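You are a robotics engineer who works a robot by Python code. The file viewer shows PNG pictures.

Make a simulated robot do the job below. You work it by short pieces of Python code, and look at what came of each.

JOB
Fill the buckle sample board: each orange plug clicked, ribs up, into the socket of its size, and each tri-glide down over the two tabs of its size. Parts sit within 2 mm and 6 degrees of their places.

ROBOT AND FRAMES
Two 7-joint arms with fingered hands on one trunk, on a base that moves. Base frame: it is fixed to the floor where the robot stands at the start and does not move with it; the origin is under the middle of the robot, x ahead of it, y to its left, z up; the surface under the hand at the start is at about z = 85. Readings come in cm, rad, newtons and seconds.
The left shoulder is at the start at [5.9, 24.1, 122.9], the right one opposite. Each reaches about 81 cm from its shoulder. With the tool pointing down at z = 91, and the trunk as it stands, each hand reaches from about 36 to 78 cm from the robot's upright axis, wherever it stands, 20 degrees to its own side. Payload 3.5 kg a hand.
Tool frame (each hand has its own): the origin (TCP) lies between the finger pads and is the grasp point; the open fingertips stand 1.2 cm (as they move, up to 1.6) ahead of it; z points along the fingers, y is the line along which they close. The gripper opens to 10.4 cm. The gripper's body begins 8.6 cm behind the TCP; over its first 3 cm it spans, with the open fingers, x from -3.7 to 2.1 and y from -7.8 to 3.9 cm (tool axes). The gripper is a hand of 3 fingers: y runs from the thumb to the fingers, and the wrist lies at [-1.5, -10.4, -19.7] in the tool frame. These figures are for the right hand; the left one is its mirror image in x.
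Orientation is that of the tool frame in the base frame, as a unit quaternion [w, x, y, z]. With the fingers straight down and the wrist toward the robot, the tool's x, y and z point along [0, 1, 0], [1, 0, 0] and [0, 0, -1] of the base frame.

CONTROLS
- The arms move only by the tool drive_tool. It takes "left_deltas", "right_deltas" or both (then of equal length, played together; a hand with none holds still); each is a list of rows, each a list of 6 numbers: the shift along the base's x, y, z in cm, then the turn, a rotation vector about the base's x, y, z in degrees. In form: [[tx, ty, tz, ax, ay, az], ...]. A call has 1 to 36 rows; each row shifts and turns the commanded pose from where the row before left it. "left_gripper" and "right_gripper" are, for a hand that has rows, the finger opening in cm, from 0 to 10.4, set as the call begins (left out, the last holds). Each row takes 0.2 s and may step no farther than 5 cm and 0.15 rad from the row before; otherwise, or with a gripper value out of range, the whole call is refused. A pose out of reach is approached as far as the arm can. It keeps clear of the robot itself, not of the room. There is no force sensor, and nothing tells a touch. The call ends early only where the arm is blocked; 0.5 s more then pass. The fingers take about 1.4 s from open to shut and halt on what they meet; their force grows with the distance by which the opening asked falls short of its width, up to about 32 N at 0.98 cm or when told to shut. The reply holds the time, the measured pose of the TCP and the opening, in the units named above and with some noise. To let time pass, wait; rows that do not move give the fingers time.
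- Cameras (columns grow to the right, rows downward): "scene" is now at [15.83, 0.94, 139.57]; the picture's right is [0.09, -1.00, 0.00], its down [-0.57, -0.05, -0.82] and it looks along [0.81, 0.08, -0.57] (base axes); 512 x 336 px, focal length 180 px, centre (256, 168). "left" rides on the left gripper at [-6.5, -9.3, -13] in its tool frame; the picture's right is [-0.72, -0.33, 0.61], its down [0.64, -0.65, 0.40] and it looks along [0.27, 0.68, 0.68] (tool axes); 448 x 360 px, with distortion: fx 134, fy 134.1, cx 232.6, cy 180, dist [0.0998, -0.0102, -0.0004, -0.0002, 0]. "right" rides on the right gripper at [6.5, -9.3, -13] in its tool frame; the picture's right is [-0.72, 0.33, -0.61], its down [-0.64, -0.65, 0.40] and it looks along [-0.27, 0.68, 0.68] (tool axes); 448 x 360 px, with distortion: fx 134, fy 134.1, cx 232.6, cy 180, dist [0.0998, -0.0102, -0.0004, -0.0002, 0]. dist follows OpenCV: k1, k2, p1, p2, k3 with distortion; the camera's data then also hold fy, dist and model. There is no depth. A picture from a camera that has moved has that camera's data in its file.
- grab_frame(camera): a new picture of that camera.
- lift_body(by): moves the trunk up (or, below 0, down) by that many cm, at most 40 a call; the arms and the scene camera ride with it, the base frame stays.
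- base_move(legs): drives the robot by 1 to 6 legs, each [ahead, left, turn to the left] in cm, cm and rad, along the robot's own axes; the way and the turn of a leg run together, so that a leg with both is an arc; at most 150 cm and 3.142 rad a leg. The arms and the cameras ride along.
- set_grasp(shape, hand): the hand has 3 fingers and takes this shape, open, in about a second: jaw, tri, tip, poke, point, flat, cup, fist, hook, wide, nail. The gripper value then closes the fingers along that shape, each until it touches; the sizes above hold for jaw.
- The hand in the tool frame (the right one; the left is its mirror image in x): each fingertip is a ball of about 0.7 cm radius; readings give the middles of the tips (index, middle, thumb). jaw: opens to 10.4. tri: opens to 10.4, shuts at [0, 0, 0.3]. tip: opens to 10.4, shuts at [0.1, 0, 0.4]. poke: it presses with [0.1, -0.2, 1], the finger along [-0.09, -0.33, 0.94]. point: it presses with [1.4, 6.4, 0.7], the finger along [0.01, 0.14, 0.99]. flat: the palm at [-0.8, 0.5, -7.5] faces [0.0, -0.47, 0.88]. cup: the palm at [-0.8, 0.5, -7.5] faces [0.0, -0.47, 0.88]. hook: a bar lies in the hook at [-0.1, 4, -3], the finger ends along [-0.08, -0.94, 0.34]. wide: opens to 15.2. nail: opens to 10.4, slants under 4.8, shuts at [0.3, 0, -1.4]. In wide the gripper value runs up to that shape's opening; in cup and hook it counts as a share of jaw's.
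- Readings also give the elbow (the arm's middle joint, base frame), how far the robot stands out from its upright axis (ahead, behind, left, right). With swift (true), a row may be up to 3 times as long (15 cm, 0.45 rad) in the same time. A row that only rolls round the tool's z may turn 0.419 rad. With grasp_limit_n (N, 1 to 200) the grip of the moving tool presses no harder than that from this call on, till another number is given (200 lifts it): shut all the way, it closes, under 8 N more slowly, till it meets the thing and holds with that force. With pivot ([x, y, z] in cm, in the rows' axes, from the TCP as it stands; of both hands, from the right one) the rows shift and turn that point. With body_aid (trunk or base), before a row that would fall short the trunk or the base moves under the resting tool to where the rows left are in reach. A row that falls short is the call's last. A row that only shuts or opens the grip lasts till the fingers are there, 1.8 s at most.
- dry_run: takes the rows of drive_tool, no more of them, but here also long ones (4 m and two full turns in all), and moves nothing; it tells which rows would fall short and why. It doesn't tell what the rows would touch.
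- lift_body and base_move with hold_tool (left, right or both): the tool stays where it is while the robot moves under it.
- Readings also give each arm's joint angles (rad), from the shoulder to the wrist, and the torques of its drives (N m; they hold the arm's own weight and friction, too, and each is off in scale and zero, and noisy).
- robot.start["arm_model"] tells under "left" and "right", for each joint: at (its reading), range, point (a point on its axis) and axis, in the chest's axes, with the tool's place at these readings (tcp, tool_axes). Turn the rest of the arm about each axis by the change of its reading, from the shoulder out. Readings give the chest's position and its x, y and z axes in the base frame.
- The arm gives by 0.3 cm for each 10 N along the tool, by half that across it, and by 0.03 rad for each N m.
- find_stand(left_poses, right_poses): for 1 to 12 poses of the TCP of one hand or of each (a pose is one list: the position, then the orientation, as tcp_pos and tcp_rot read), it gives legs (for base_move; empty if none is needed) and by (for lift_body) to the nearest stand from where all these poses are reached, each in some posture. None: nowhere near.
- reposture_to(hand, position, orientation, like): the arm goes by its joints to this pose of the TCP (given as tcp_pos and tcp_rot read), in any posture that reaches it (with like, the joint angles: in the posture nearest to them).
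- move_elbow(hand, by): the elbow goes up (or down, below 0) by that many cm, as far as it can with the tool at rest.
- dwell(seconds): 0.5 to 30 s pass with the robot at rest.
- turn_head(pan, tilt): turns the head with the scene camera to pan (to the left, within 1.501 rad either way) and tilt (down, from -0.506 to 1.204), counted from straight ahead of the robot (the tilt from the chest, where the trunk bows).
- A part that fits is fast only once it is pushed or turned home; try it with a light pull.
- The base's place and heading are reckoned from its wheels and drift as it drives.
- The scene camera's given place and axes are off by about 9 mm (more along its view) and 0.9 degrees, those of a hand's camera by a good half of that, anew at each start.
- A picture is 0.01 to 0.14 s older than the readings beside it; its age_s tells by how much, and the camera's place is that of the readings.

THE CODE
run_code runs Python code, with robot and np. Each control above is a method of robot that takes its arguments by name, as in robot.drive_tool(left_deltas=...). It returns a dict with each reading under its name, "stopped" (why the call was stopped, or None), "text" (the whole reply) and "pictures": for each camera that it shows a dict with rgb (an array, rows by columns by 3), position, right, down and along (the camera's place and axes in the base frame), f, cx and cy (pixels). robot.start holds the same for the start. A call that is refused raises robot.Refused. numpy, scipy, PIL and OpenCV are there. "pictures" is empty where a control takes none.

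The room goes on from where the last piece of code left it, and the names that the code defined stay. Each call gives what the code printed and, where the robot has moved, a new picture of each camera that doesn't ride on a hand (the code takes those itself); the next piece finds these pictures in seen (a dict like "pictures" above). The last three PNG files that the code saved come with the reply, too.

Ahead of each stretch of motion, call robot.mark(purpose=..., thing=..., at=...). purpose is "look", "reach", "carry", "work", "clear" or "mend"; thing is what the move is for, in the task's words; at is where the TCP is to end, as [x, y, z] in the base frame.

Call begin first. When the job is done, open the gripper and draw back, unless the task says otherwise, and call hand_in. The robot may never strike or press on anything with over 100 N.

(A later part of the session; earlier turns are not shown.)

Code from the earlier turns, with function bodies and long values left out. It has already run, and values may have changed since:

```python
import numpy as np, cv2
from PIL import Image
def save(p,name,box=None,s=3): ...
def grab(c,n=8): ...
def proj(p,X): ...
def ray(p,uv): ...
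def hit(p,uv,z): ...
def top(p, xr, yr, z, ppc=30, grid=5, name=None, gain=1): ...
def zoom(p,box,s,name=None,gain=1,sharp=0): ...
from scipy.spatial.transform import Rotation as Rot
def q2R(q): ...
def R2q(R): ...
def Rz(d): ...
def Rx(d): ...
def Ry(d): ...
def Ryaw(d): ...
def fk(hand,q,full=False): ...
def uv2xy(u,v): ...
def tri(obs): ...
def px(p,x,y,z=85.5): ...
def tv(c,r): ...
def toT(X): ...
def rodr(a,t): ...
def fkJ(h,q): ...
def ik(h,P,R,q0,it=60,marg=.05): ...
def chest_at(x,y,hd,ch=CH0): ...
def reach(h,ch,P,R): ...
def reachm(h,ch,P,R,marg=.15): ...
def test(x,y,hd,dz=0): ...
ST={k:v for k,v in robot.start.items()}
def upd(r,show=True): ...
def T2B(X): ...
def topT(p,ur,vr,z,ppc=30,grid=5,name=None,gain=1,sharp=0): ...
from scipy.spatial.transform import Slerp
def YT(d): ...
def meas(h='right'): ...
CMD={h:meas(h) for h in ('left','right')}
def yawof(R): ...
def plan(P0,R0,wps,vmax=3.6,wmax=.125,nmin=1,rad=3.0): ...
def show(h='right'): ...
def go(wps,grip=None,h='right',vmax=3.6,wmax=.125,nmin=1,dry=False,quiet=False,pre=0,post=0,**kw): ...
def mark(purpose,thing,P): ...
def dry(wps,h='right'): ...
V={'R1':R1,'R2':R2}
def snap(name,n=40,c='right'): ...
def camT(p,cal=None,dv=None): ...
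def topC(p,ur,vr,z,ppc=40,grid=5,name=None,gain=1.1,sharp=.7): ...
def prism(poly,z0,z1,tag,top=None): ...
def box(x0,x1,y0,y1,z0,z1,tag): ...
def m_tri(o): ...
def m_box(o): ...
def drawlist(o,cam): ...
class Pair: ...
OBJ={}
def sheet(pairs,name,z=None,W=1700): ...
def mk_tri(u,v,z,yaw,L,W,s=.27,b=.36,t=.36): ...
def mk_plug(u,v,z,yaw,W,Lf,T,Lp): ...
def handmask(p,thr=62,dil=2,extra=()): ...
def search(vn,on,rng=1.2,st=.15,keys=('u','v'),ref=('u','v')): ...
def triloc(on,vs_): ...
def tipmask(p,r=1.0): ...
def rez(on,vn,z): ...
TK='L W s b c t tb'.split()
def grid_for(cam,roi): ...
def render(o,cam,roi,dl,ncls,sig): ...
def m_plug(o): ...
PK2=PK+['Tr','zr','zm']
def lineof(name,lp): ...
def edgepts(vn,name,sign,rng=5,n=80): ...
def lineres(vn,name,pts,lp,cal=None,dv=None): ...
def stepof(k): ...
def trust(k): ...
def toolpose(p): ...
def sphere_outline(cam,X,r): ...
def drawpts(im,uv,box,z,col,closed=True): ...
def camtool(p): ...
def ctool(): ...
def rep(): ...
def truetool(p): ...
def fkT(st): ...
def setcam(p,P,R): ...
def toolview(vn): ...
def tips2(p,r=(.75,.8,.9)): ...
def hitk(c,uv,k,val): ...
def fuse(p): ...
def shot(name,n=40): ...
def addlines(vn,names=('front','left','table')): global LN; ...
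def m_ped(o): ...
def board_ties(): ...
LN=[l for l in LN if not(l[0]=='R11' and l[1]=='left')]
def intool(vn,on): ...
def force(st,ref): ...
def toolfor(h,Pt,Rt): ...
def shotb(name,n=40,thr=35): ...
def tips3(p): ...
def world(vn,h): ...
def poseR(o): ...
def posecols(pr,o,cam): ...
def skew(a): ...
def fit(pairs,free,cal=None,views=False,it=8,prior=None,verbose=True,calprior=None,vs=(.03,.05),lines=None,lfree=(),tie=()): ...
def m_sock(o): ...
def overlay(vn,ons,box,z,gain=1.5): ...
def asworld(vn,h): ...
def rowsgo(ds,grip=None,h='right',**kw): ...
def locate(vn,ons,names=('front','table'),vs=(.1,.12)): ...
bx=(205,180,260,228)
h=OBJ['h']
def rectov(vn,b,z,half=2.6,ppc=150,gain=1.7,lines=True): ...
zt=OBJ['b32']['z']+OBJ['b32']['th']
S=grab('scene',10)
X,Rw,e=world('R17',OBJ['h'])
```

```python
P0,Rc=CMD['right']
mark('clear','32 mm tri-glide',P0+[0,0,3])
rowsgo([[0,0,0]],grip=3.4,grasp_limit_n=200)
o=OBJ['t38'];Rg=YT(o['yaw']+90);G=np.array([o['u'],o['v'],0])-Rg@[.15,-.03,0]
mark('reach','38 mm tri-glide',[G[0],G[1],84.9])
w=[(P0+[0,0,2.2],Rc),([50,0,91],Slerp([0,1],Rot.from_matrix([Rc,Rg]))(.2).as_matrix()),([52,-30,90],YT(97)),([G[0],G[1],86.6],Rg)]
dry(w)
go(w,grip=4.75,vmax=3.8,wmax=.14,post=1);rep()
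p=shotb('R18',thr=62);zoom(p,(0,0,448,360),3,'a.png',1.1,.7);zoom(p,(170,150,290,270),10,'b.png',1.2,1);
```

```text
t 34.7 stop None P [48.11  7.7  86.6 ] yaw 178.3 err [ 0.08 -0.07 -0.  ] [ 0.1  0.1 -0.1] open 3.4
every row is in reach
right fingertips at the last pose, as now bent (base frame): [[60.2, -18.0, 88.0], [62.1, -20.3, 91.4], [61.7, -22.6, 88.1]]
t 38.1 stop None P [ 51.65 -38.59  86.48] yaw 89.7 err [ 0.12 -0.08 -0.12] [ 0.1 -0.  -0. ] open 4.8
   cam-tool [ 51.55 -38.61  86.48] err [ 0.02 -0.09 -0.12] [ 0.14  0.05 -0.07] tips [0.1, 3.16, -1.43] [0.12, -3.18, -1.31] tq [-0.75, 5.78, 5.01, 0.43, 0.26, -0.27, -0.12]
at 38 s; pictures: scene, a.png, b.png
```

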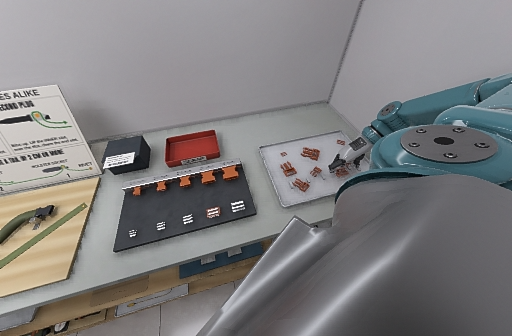

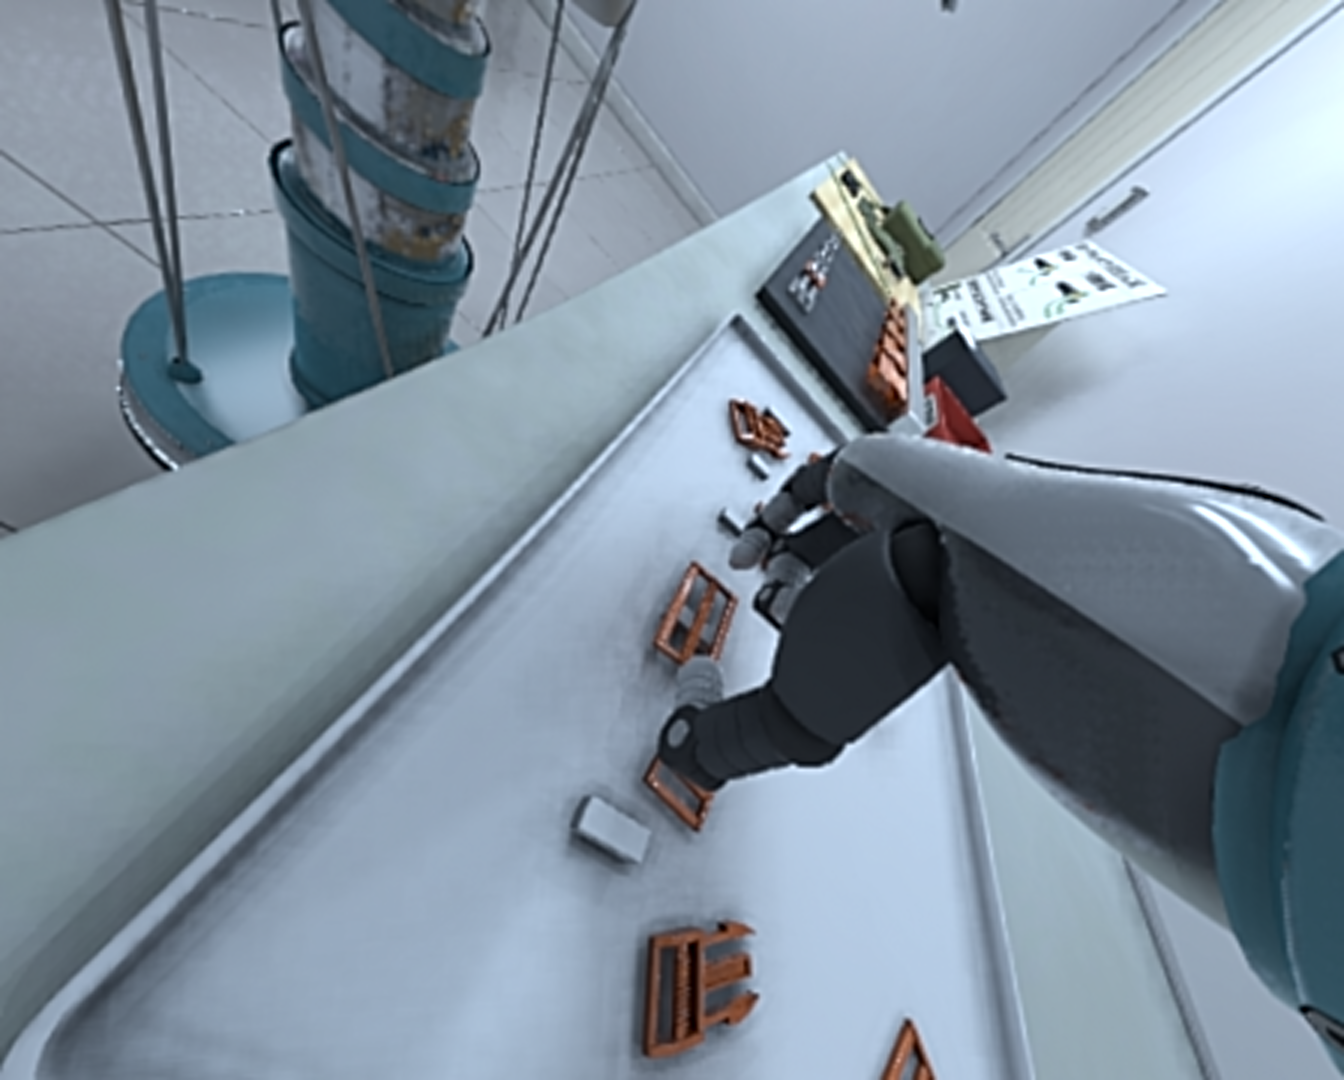

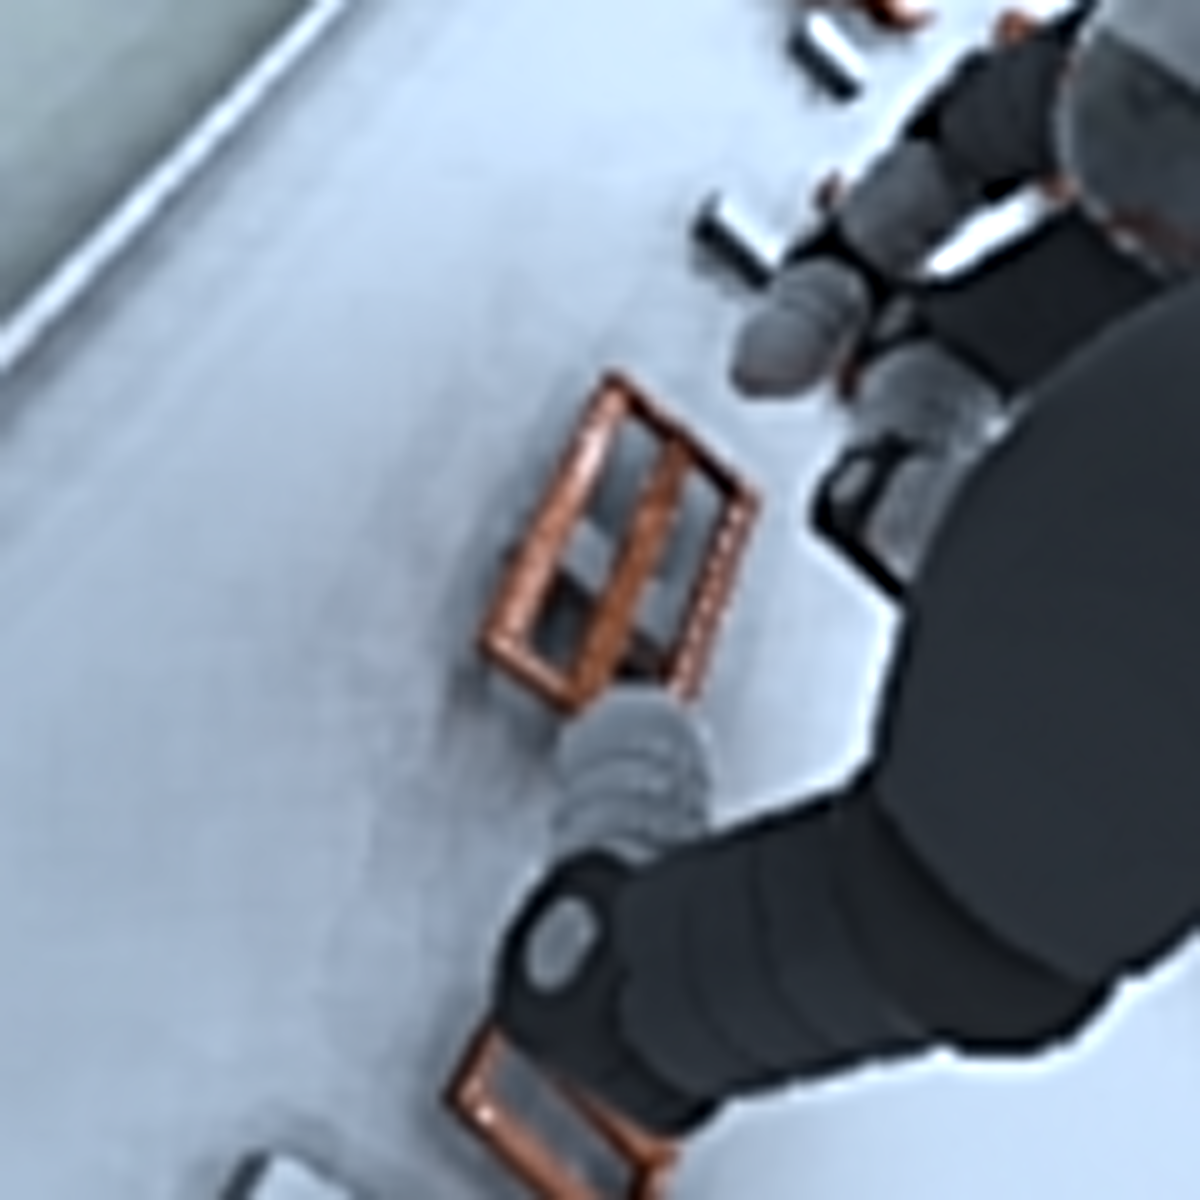

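```python
addlines('R18',('table','front'))
OBJ['p15'].update(u=55.65,v=-47.7,z=85.75)
for k,v,W in(('r25',-45.05,2.25),('r20',-32.0,1.95),('r15',-25.7,1.65),('r32',-19.2,2.6)): OBJ[k].update(u=51.45,v=v,z=86.15,W=W,L=.8,h=.85,yaw=-.28)
for on,vn in(('p15','R18'),('r25','R18')):
    o=search(vn,on,.4,.1);print(on,o['u'],o['v']);OBJ[on].update(u=o['u'],v=o['v'])
for on,vn in(('r20','R3'),('r15','R2'),('r32','R2')):
    o=search(vn,on,.3,.1);print(on,o['u'],o['v']);OBJ[on].update(u=o['u'],v=o['v'])
pr3=[Pair(vn,on) for on,vs_ in {'t38':['R3','R4','R5','R18'],'p15':['R4','R5','R18'],'t20':['R4','R5','R18'],'t25':['R4','R5','R18'],'t32a':['R4','R5'],'r25':['R4','R5','R18']}.items() for vn in vs_]
fr={on:['u','v','z','yaw']+{'t':TK,'p':PK2,'r':['W','L']}[on[0]] for on in('t38','p15','t20','t25','t32a','r25')}
pri={(on,k):(OBJ[on][k],.06) for on in fr for k in fr[on][4:]}
pri.update({(on,'z'):(85.45,.1) for on in('t20','t25','t32a')})
fit(pr3,{k:['u','v'] for k in fr},it=3,verbose=False)
fit(pr3,fr,views=['R18','R4','R5'],vs=(.055,.1),it=8,prior=pri,lines=[l for l in LN if l[0] in('R18','R4')])
print(intool('R18','t38'),truetool(V['R18'])[0],CMD['right'][0])
sheet([p for p in pr3 if p.vn=='R18'],'a.png',z=5)
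```

```text
R18 table 63 58 [-0.18 -0.5   0.62] 0.07
R18 front 9 9 [ 0.02 -0.03  0.19] 0.02
p15 55.75915376358011 -47.76900553460224
r25 51.673078786735225 -45.36918587347674
r20 51.512587007216865 -31.83953433067912
r15 51.54769206221778 -25.986376719950236
r32 51.640318682884505 -19.53353165599928
t38 u=51.38(0.00) v=-38.57(0.02) z=86.26(0.04) yaw=-0.28(0.17) L=4.34(0.03) W=2.83(0.01) s=0.24(0.01) b=0.39(0.01) c=0.40(0.01) t=0.24(0.04) tb=0.36(0.04)
p15 u=55.68(0.02) v=-47.77(0.03) z=85.67(0.04) yaw=23.45(0.23) W=1.89(0.02) Lf=1.52(0.03) T=0.68(0.04) s=0.13(0.02) fw=0.11(0.02) xm=0.74(0.02) bm=0.37(0.04) be=0.16(0.03) Lp=2.24(0.03) xs=1.10(0.04) ys=0.72(0.01) ws=0.14(0.02) tp=0.33(0.04) yo=0.98(0.01) yt=0.67(0.02) wc=0.42(0.03) Lc=1.97(0.03) tc=0.33(0.05) Tr=0.45(0.04) zr=-0.03(0.03) zm=0.35(0.03)
t20 u=53.40(0.03) v=-43.70(0.04) z=85.58(0.05) yaw=80.78(0.70) L=2.54(0.04) W=1.93(0.03) s=0.19(0.04) b=0.26(0.03) c=0.30(0.04) t=0.24(0.05) tb=0.18(0.05)
t25 u=65.56(0.03) v=-47.85(0.03) z=85.63(0.05) yaw=-42.26(0.20) L=3.07(0.02) W=2.20(0.01) s=0.20(0.02) b=0.31(0.01) c=0.30(0.01) t=0.32(0.05) tb=0.41(0.03)
t32a u=60.51(0.04) v=-40.66(0.08) z=85.47(0.09) yaw=44.36(0.73) L=3.83(0.05) W=2.62(0.04) s=0.23(0.04) b=0.39(0.03) c=0.38(0.04) t=0.29(0.05) tb=0.21(0.06)
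r25 u=51.02(0.07) v=-45.26(0.05) z=86.15(0.10) yaw=5.90(1.79) W=2.26(0.06) L=0.84(0.05)
lines [0.05, 0.1, 0.03]
R4 [-0.01  0.03 -0.04 -0.02  0.    0.02]; R5 [-0.02 -0.01  0.02  0.03 -0.04 -0.02]; R18 [-0.06 -0.05 -0.02  0.05 -0.07  0.12]; cost 619.3 rms 
[0.10967918 0.02740613 0.19629315] [ 51.49043454 -38.59486396  86.45169179] [ 51.52987923 -38.51750964  86.6       ]
at 38 s; pictures: a.png
```

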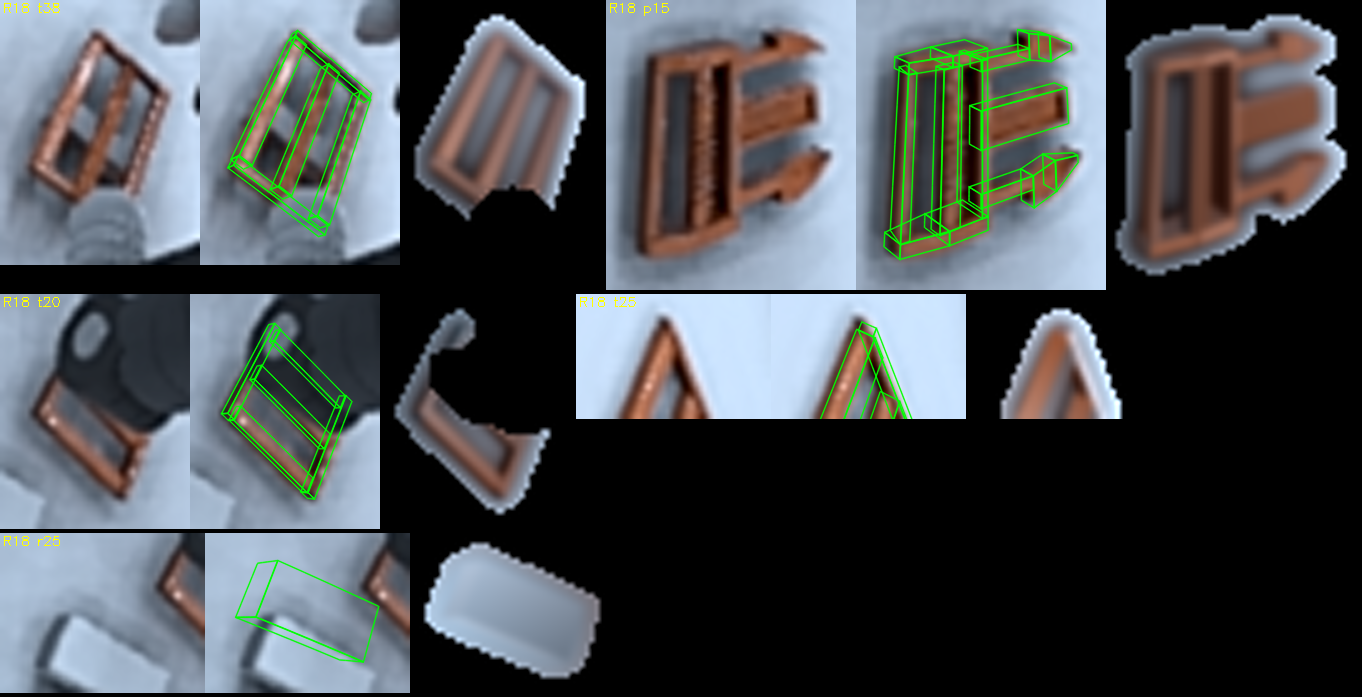

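```python
P0,Rg=CMD['right']
go([([P0[0]+.03,P0[1]+.02,85.02],Rg)],vmax=.7);rep();print(force(ST,V['R18']['st']))
rowsgo([[0,0,0]],grip=0,grasp_limit_n=5);rep();print(force(ST,V['R18']['st']))
p=shotb('R19',thr=62)
mark('carry','38 mm tri-glide',[48.2,-.3,85.9])
go([([P0[0]+.03,P0[1]+.02,87.6],Rg)],vmax=.9);rep()
p=shotb('R20',thr=62)
bx=(205,170,265,235)
Image.fromarray(np.hstack([zoom(V[n],bx,13,None,1.3,1) for n in('R19','R20')])).save('a.png')
OBJ['h']=dict(OBJ['t38'],t=.3,tb=.26,lw=.15)
for vn in('R19h','R20h'):
    OBJ['h'].update(u=-.15,v=0,z=1.35,yaw=0,pitch=0,roll=0)
    fit([Pair(vn,'h')],{'h':['u','z']},it=4,verbose=False)
    fit([Pair(vn,'h')],{'h':['u','v','z','yaw','pitch','roll']},it=6,prior={('h','v'):(0,.08)})
```

```text
t 39.4 stop None P [ 51.67 -38.6   85.09] yaw 89.7 err [ 0.11 -0.1   0.07] [ 0.  0. -0.] open 4.8
   cam-tool [ 51.64 -38.53  84.92] err [ 0.08 -0.03 -0.1 ] [ 0.12 -0.09 -0.06] tips [0.1, 3.16, -1.43] [0.12, -3.18, -1.31] tq [0.17, 4.84, 4.32, -0.23, 0.37, -0.46, -0.18]
[-0.1 -0.3  0.8]
t 40.5 stop None P [ 51.66 -38.6   85.1 ] yaw 89.7 err [ 0.1  -0.1   0.08] [ 0.  0. -0.] open 4.14
   cam-tool [ 51.63 -38.52  84.93] err [ 0.07 -0.02 -0.09] [ 0.11 -0.09 -0.05] tips [0.04, 2.83, -1.37] [0.07, -2.81, -1.51] tq [-0.01, 4.96, 4.73, -0.01, 0.3, -0.37, -0.14]
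[-0.3 -0.3  0.7]
t 41.8 stop None P [ 51.45 -38.62  87.49] yaw 89.7 err [-0.11 -0.12 -0.11] [ 0.  0. -0.] open 4.11
   cam-tool [ 51.52 -38.66  87.45] err [-0.04 -0.17 -0.15] [-0.03 -0.09  0.  ] tips [0.2, 2.82, -1.39] [0.07, -2.81, -1.51] tq [-0.97, 5.85, 5.13, 0.39, 0.31, -0.44, -0.14]
h u=-0.21(0.06) v=0.00(0.08) z=1.41(0.10) yaw=0.32(0.97) pitch=0.75(1.67) roll=-1.18(1.38)
cost 28.6 rms [('R19h', 'h', 3.1)]
h u=-0.28(0.06) v=0.01(0.07) z=1.43(0.10) yaw=2.03(0.81) pitch=-0.16(1.44) roll=1.29(1.16)
cost 31.5 rms [('R20h', 'h', 3.2)]
at 42 s; pictures: scene, a.png
```

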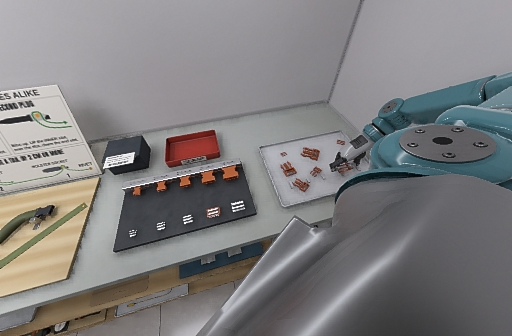

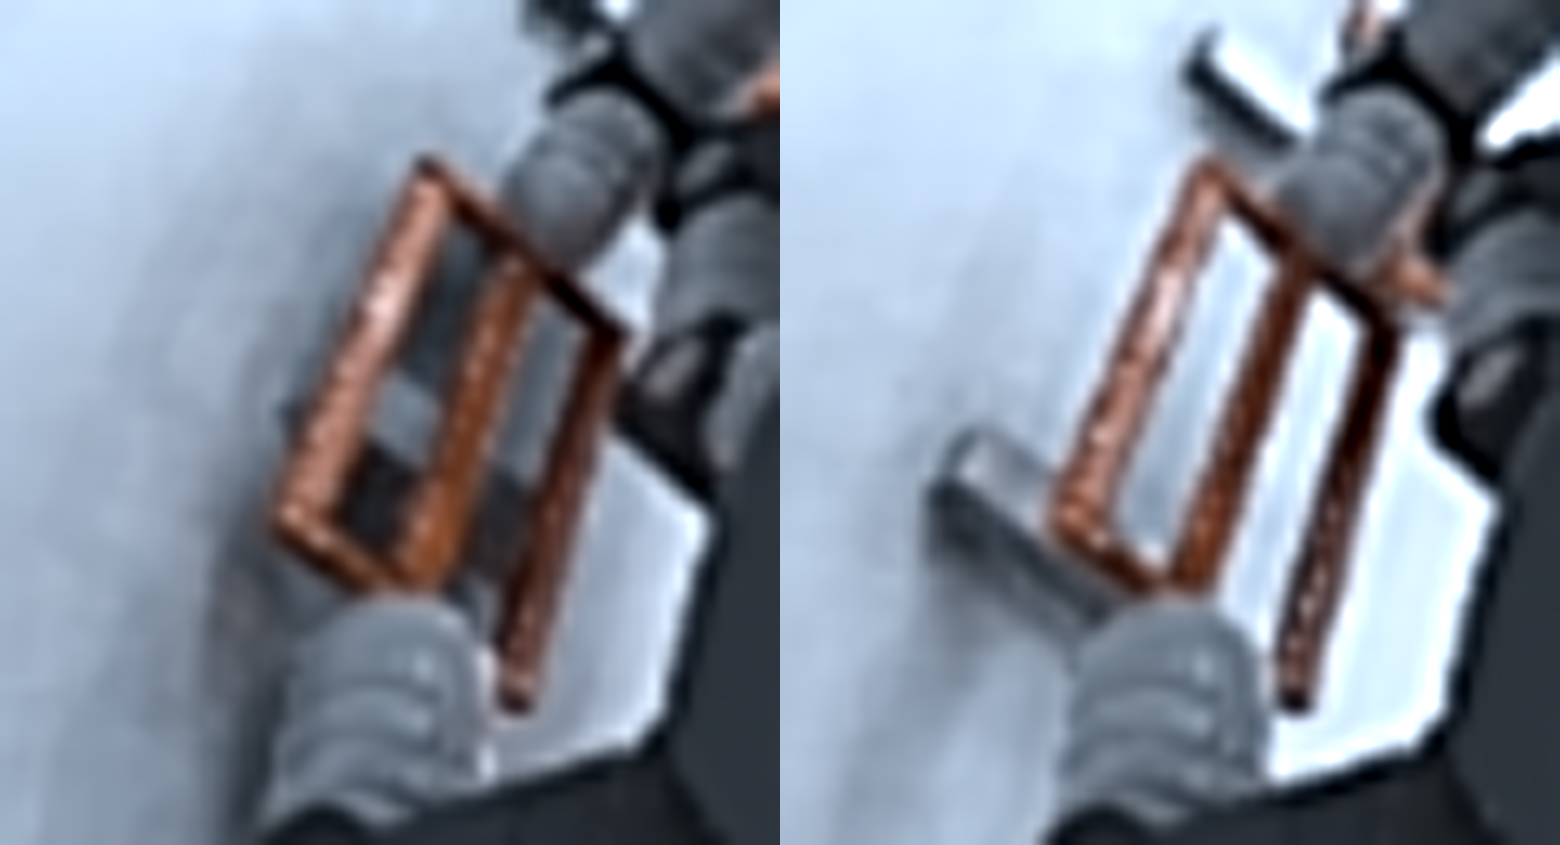

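```python
def flat(h): return dict(h,pitch=0,roll=0)
b=OBJ['b38'];Pt,Rt=toolfor(flat(OBJ['h']),[b['u'],b['v'],88.75],Rz(b['yaw']))
w=[([51.3,-32,88.6],Rg),([49,-8,88.8],Rt),(Pt,Rt)]
go(w,vmax=3.4,post=1);rep()
def check(vn,ons,b,v0=None,sdv=.07):
    p=shotb(vn);locate(vn,ons)
    t=p['st']['right_fingertips'];v0=(t[0][1]+t[2][1])/2 if v0 is None else v0
    fit([Pair(vn+'h','h')],{'h':['u','z']},it=4,verbose=False)
    fit([Pair(vn+'h','h')],{'h':['u','v','z','yaw','pitch','roll']},it=6,prior={('h','v'):(v0,sdv)})
    X,Rw,e=world(vn,OBJ['h']);o=OBJ[b];print('part',np.round(X,2),np.round(e,1),'minus target',np.round(X-[o['u'],o['v'],o['z']],2))
    bx=(200,170,265,240)
    Image.fromarray(np.hstack([zoom(V[vn],bx,12,None,1.7,1),overlay(vn,[(b,(0,255,255)),(asworld(vn,OBJ['h']),(0,255,0))],bx,12,1.7)])).save('a.png')
    return X,Rw,e
X,Rw,e=check('R21',['b25','b20','s38'],'b38');zoom(V['R21'],(0,0,448,360),3,'b.png',1.2,.7);
```

```text
t 44.8 stop None P [48.39 -0.25 87.41] yaw 87.7 err [0.07 0.04 0.09] [-0.1 -0.1  0. ] open 4.11
   cam-tool [48.24 -0.32 87.32] err [-0.08 -0.03  0.01] [ 0.08 -0.19  0.18] tips [0.2, 2.82, -1.39] [0.21, -2.77, -1.46] tq [6.46, 6.51, 5.39, 2.82, 0.01, 0.63, -0.19]
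lines [0.2, 0.22]
R21 [ 0.31  0.07 -0.24  0.19 -0.16  0.31]; cost 119.5 rms [('R21', 'b25', 6.8), ('R21', 'b20', 5.8), ('R21', 's38', 5.7)]
tool [48.44 -0.36 87.65] minus cmd [ 0.12 -0.07  0.33]
h u=-0.29(0.05) v=-0.00(0.07) z=1.44(0.09) yaw=1.44(0.77) pitch=-0.68(1.27) roll=0.59(1.23)
cost 32.5 rms [('R21h', 'h', 3.2)]
part [48.16 -0.35 89.08] [-0.8 -0.5  0.7] minus target [ 0.11 -0.08  1.94]
at 45 s; pictures: scene, a.png, b.png
```

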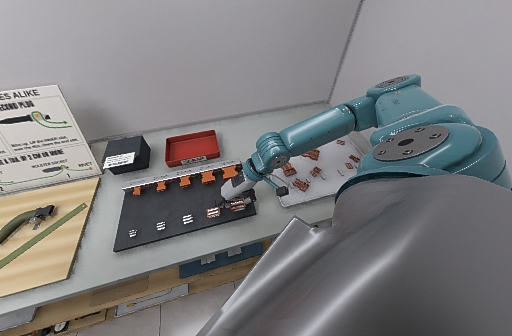

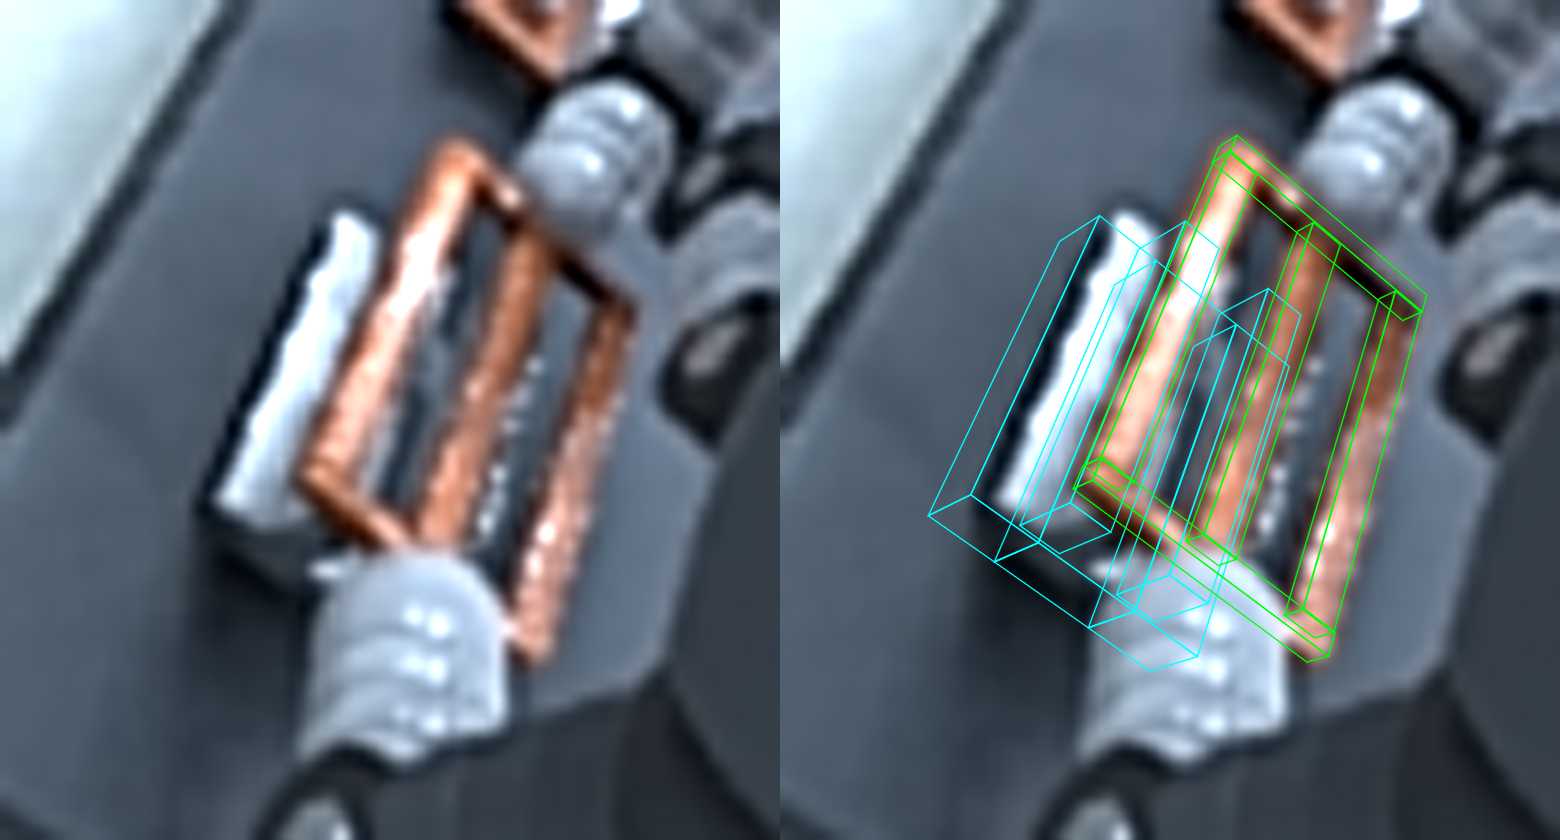

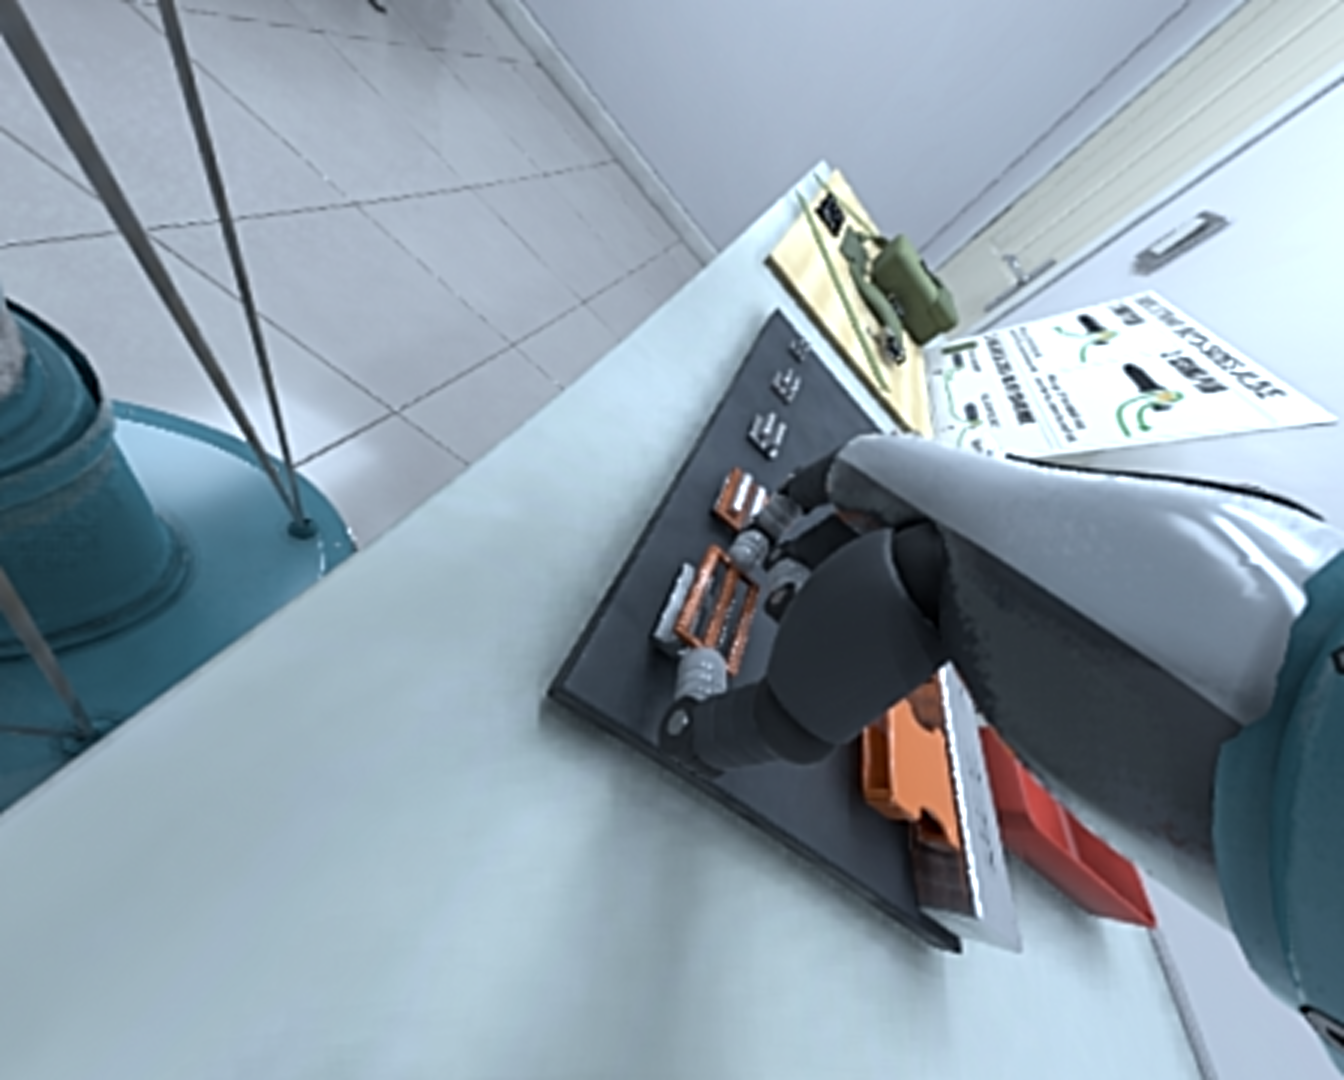

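```python
def partmask(vn,dil=2):
    I=V[vn]['img'];m=((I[...,0]-.85*I[...,2])>14).astype(np.uint8)
    return cv2.dilate(m,np.ones((2*dil-1,)*2,np.uint8))>0
def locate(vn,ons,names=('table',),vs=(.07,.1),reset=True):
    import io,contextlib
    if reset: V[vn]['dv']=np.zeros(6)
    with contextlib.redirect_stdout(io.StringIO()): addlines(vn,names)
    pm=partmask(vn)
    prs_=[Pair(vn,on,**(dict(pad=4,w=.7) if on[0]=='s' else dict(mask=pm) if on[0]=='b' else {})) for on in ons]
    fit(prs_,{},views=[vn],vs=vs,it=7,lines=[l for l in LN if l[0]==vn])
    P,R=truetool(V[vn]);print('tool',np.round(P,2),'minus cmd',np.round(P-V[vn]['cmd'][0],2));return prs_
q=locate('R21',['b38','b25','b20','s38'])
X,Rw,e=world('R21',OBJ['h']);o=OBJ['b38'];print('part',np.round(X,2),np.round(e,1),'minus target',np.round(X-[o['u'],o['v'],o['z']],2))
sheet(q,'b.png',z=6)
bx=(200,170,265,240);Image.fromarray(overlay('R21',[('b38',(0,255,255))],bx,12,1.7)).save('a.png')
```

```text
lines [0.19]
R21 [-0.02  0.02 -0.02 -0.    0.01 -0.06]; cost 138.9 rms [('R21', 'b38', 5.6), ('R21', 'b25', 4.5), ('R21', 'b20', 4.2), ('R21', 's38', 5.4)]
tool [48.32 -0.31 87.34] minus cmd [-0.   -0.02  0.03]
part [48.03 -0.3  88.78] [-0.7 -0.9  0.6] minus target [-0.02 -0.03  1.63]
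at 45 s; pictures: b.png, a.png
```

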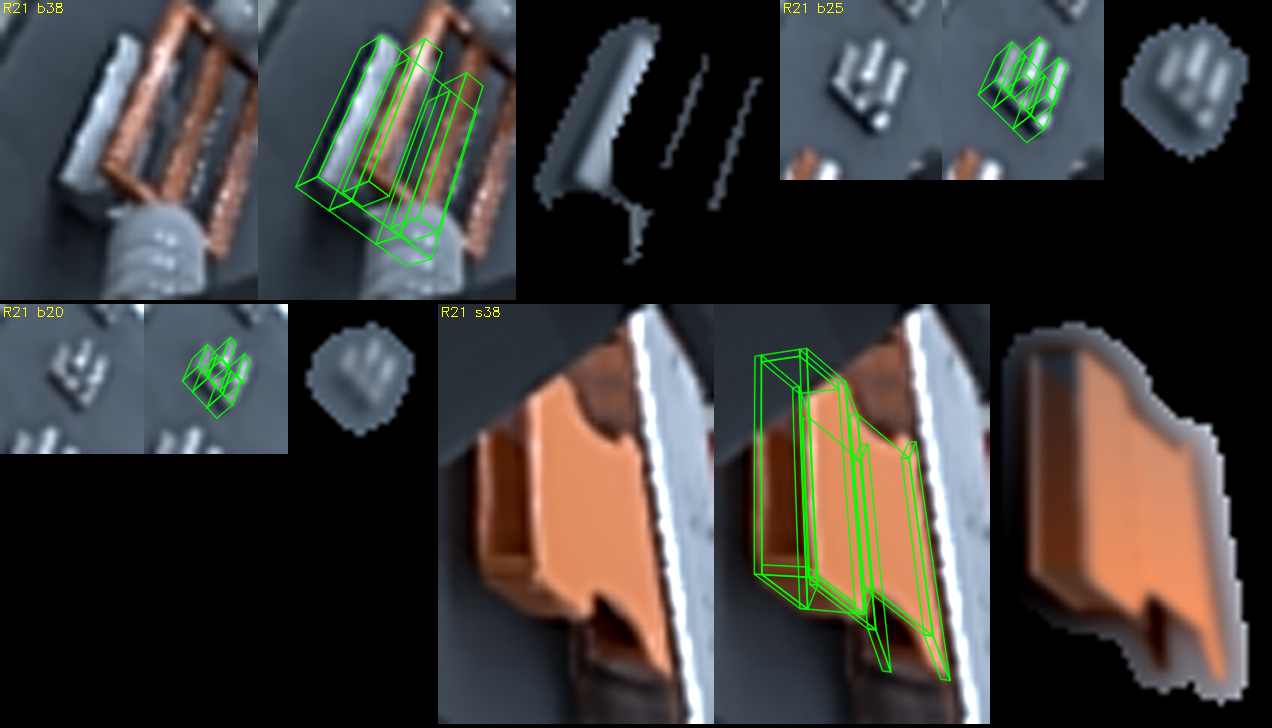

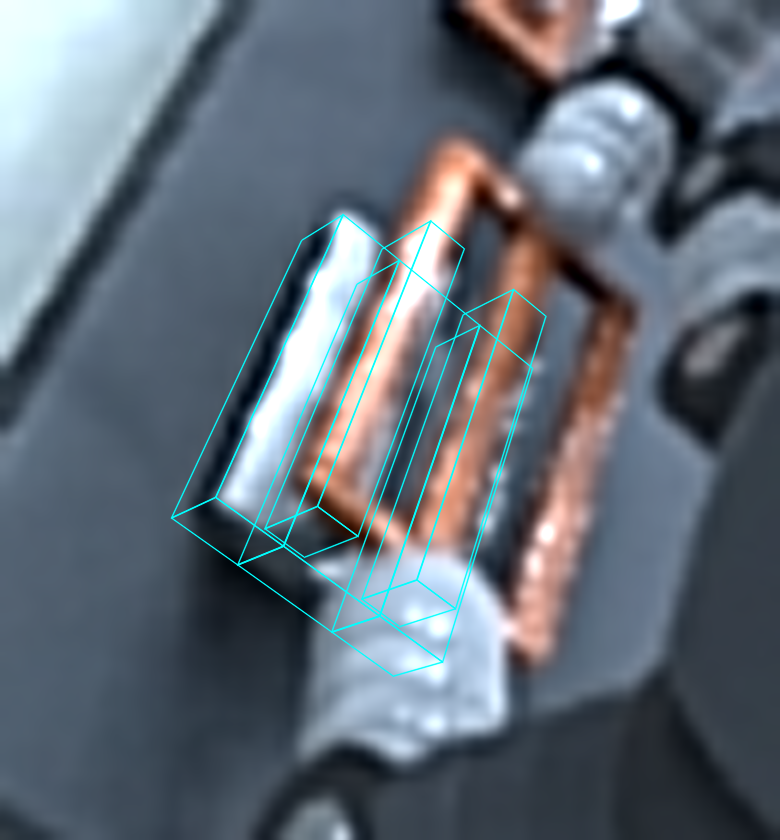

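```python
rowsgo([[.02,.03,-.3,0,0,.4],[0,0,-.4],[0,0,-.4],[0,0,-.3]]);rep();print(force(ST,V['R21']['st']))
def check(vn,ons,b,v0=None,sdv=.07,mk=None):
    p=shotb(vn)
    if mk: p['mask']|=V[mk]['mask'];toolview(vn)
    locate(vn,ons)
    t=p['st']['right_fingertips'];v0=(t[0][1]+t[2][1])/2 if v0 is None else v0
    fit([Pair(vn+'h','h')],{'h':['u','z']},it=4,verbose=False)
    fit([Pair(vn+'h','h')],{'h':['u','v','z','yaw','pitch','roll']},it=6,prior={('h','v'):(v0,sdv)})
    X,Rw,e=world(vn,OBJ['h']);o=OBJ[b];print('part',np.round(X,2),np.round(e,1),'minus target',np.round(X-[o['u'],o['v'],o['z']],2))
    bx=(200,170,265,240)
    Image.fromarray(np.hstack([zoom(V[vn],bx,12,None,1.7,1),overlay(vn,[(b,(0,255,255)),(asworld(vn,OBJ['h']),(0,255,0))],bx,12,1.7)])).save('a.png')
    return X,Rw,e
X,Rw,e=check('R22',['b25','b20','s38'],'b38',mk='R20')
```

```text
t 45.9 stop None P [48.41 -0.32 86.04] yaw 87.8 err [ 0.07 -0.06  0.12] [ 0.1 -0.  -0.3] open 4.11
   cam-tool [48.28 -0.43 85.84] err [-0.06 -0.17 -0.07] [-0.07 -0.21 -0.15] tips [0.18, 2.74, -1.5] [0.21, -2.77, -1.46] tq [6.03, 5.85, 4.66, 2.73, -0.16, 0.48, -0.13]
[ 0.2 -1.2  2.9]
lines [0.17]
R22 [-0.   -0.06 -0.02 -0.    0.03  0.  ]; cost 96.6 rms [('R22', 'b25', 4.5), ('R22', 'b20', 4.8), ('R22', 's38', 4.7)]
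tool [48.33 -0.31 85.98] minus cmd [-0.01 -0.05  0.06]
h u=-0.32(0.06) v=-0.01(0.07) z=1.43(0.10) yaw=1.10(1.34) pitch=7.36(1.88) roll=0.56(1.83)
cost 49.1 rms [('R22h', 'h', 4.2)]
part [48.01 -0.31 87.4 ] [-1.   7.2  0.6] minus target [-0.04 -0.04  0.26]
at 46 s; pictures: scene, a.png
```

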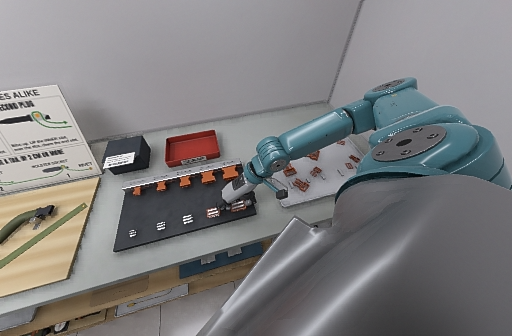

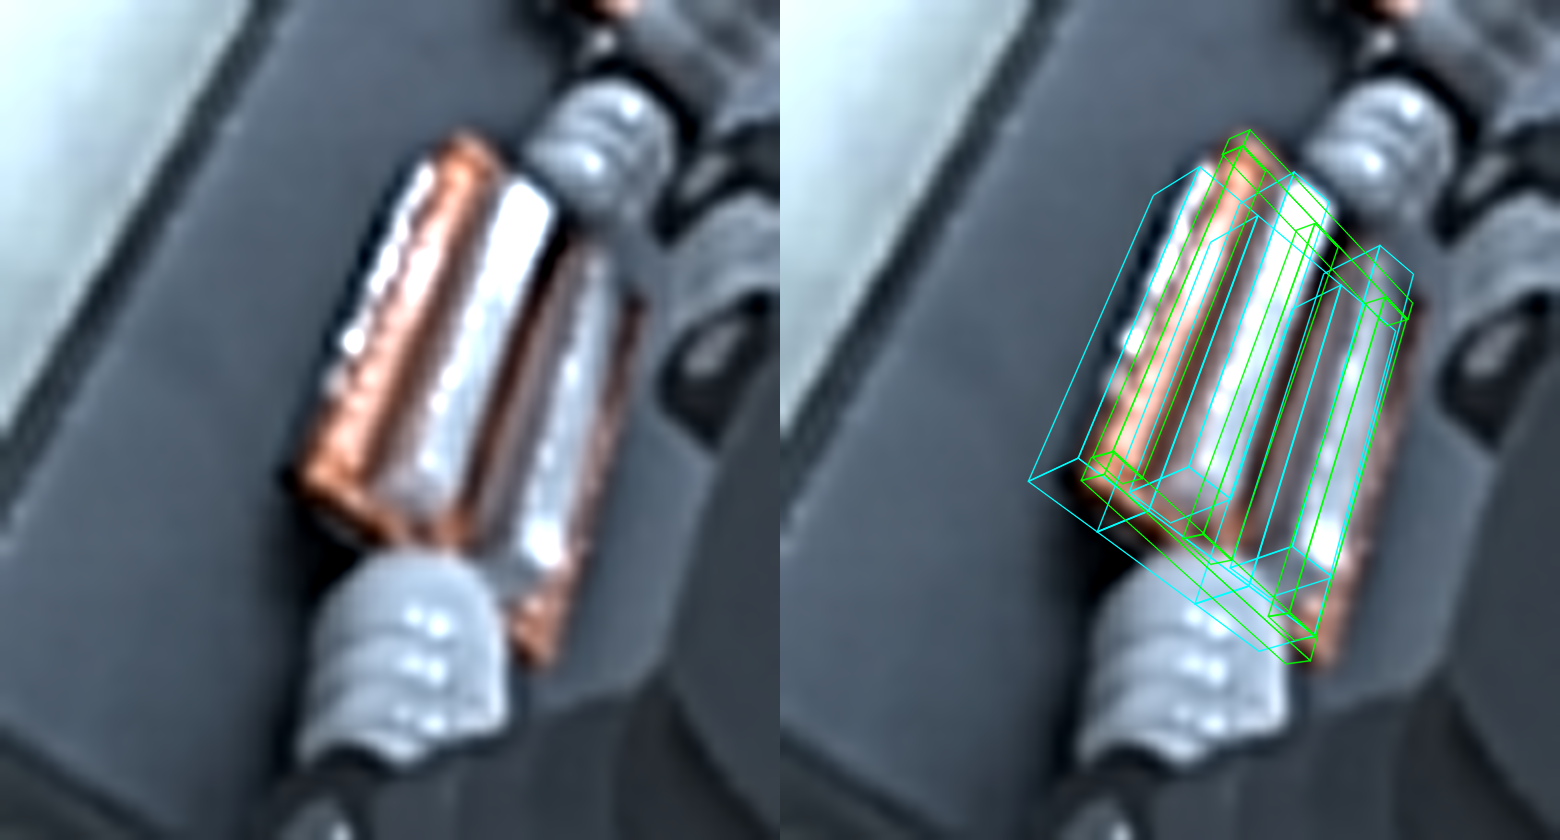

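```python
ims=[]
for vn,vr in(('R2',(-28,-17)),('R3',(-35,-24)),('R18',(-49,-38)),('R20',(-49,-38))):
    ims.append(topC(V[vn],(48.5,57.5),vr,86.15,70,grid=1))
Image.fromarray(np.vstack([np.hstack(ims[:2]),np.hstack(ims[2:])])).save('a.png')
for on in('t15','p20','p25','p32','p38'): print(on,{k:round(OBJ[on][k],2) for k in('u','v','z','yaw')})
```

```text
t15 {'u': 66.18, 'v': -22.6, 'z': 85.67, 'yaw': 11.52}
p20 {'u': 54.91, 'v': -30.64, 'z': 85.78, 'yaw': 118.54}
p25 {'u': 50.33, 'v': -22.95, 'z': 85.91, 'yaw': 33.06}
p32 {'u': 57.93, 'v': -21.23, 'z': 85.88, 'yaw': 6.05}
p38 {'u': 62.76, 'v': -33.02, 'z': 86.03, 'yaw': 50.97}
at 46 s; pictures: a.png
```

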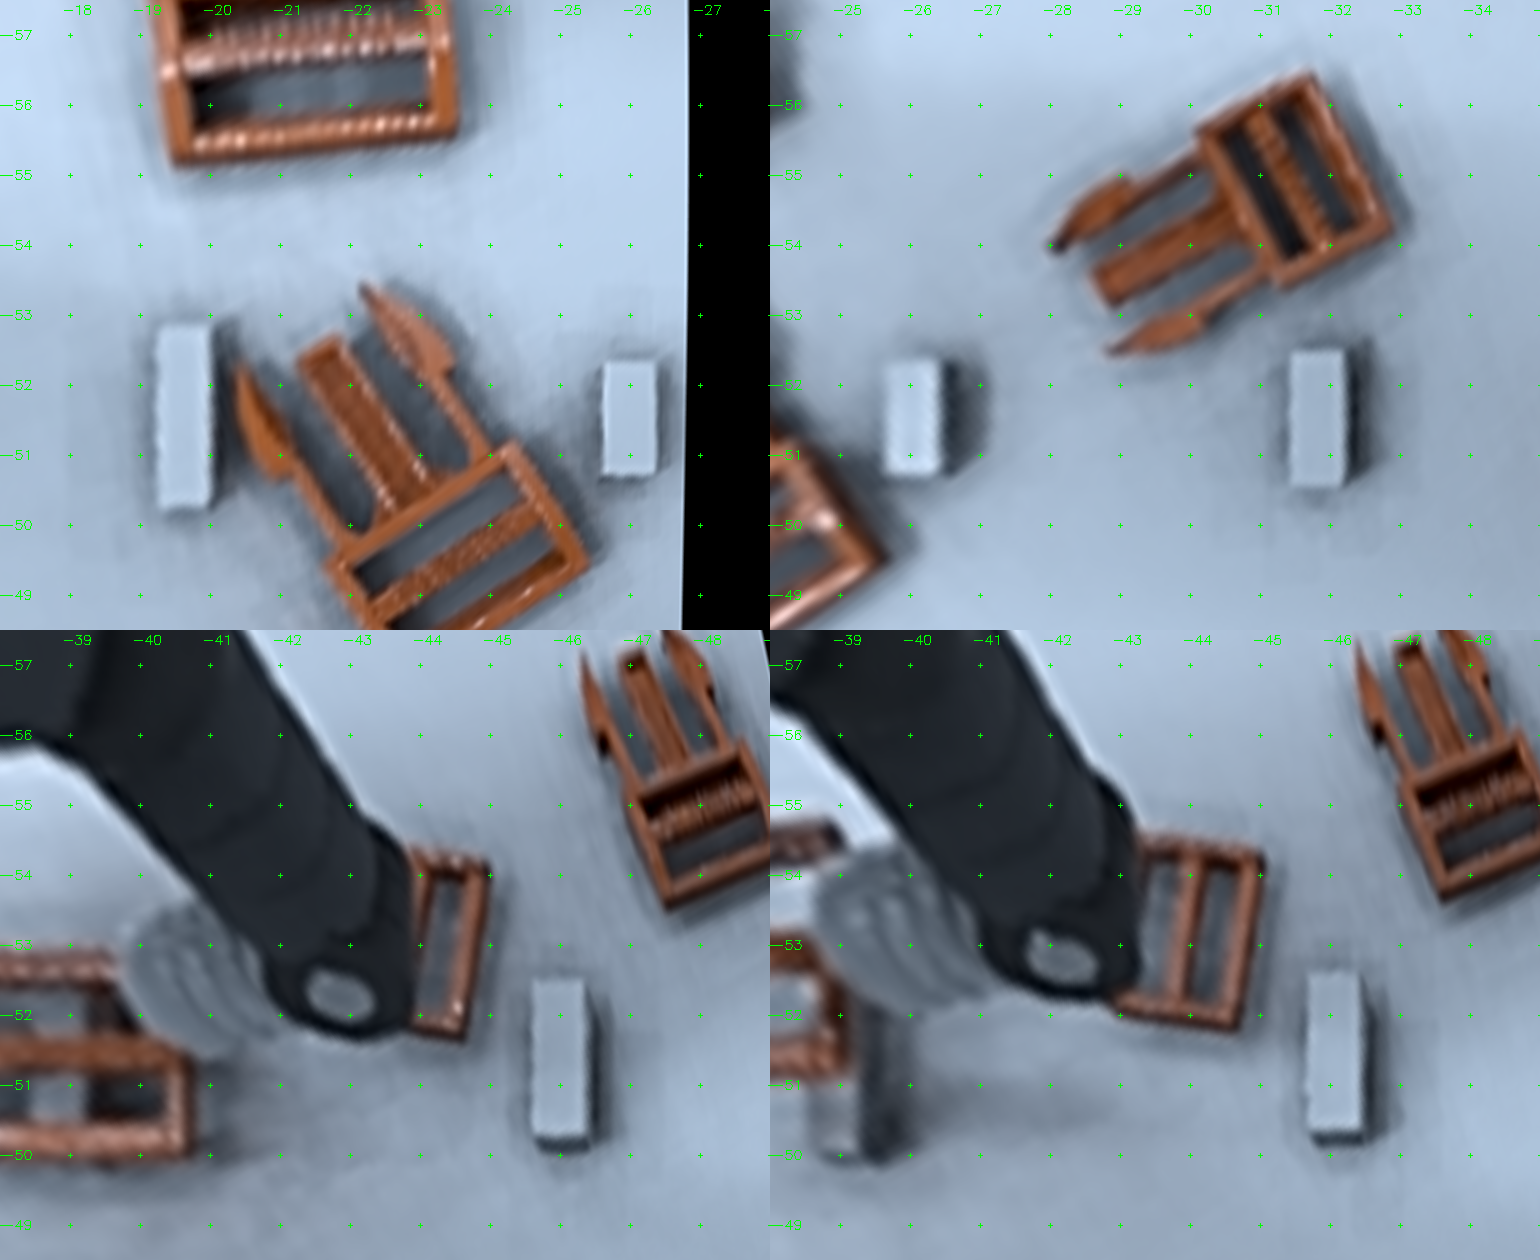

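```python
REST={32:(51.57,-19.65),15:(51.55,-26.0),20:(51.52,-31.85),38:(51.4,-38.6),25:(51.4,-45.9)}
def mid(Ra,Rb,t): return Slerp([0,1],Rot.from_matrix([Ra,Rb]))(t).as_matrix()
P0,Rc=CMD['right']
o=OBJ['t20'];Rg=YT(o['yaw']+90);G=np.array([o['u'],o['v'],0])-Rg@[.2,-.03,0]
w=[(P0+[0,0,2.3],Rc),([50.5,-8,89.3],mid(Rc,Rg,.15)),([G[0],G[1]+3,88],mid(Rc,Rg,.95)),([G[0],G[1],86.2],Rg)]
dry(w+[([G[0],G[1],84.7],Rg),([51.4,-38.6,86.3],YT(125)),([51.4,-38.6,84.9],YT(125))])
mark('clear','38 mm tri-glide',P0+[0,0,2.3])
rowsgo([[0,0,0]],grip=4.7,grasp_limit_n=200)
mark('reach','20 mm tri-glide',[G[0],G[1],84.8])
go(w,vmax=3.8,wmax=.14,post=1);rep()
p=shotb('R23',thr=62);zoom(p,(0,0,448,360),3,'a.png',1.1,.7);
```

```text
every row is in reach
right fingertips at the last pose, as now bent (base frame): [[58.7, -18.9, 86.3], [61.7, -19.8, 90.6], [63.1, -22.2, 86.4]]
t 46.9 stop None P [48.4  -0.3  86.04] yaw 87.8 err [ 0.05 -0.04  0.12] [-0.2 -0.2 -0.3] open 4.49
t 50.1 stop None P [ 53.22 -43.55  86.03] yaw 170.8 err [-0.18 -0.05 -0.17] [ 0.2 -0.   0. ] open 4.79
   cam-tool [ 53.4  -43.64  86.13] err [-0.   -0.14 -0.07] [0.15 0.18 0.04] tips [0.11, 3.01, -1.46] [0.17, -3.09, -1.39] tq [3.02, 12.44, 4.29, -0.34, -0.16, -0.5, -0.12]
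at 50 s; pictures: scene, a.png
```

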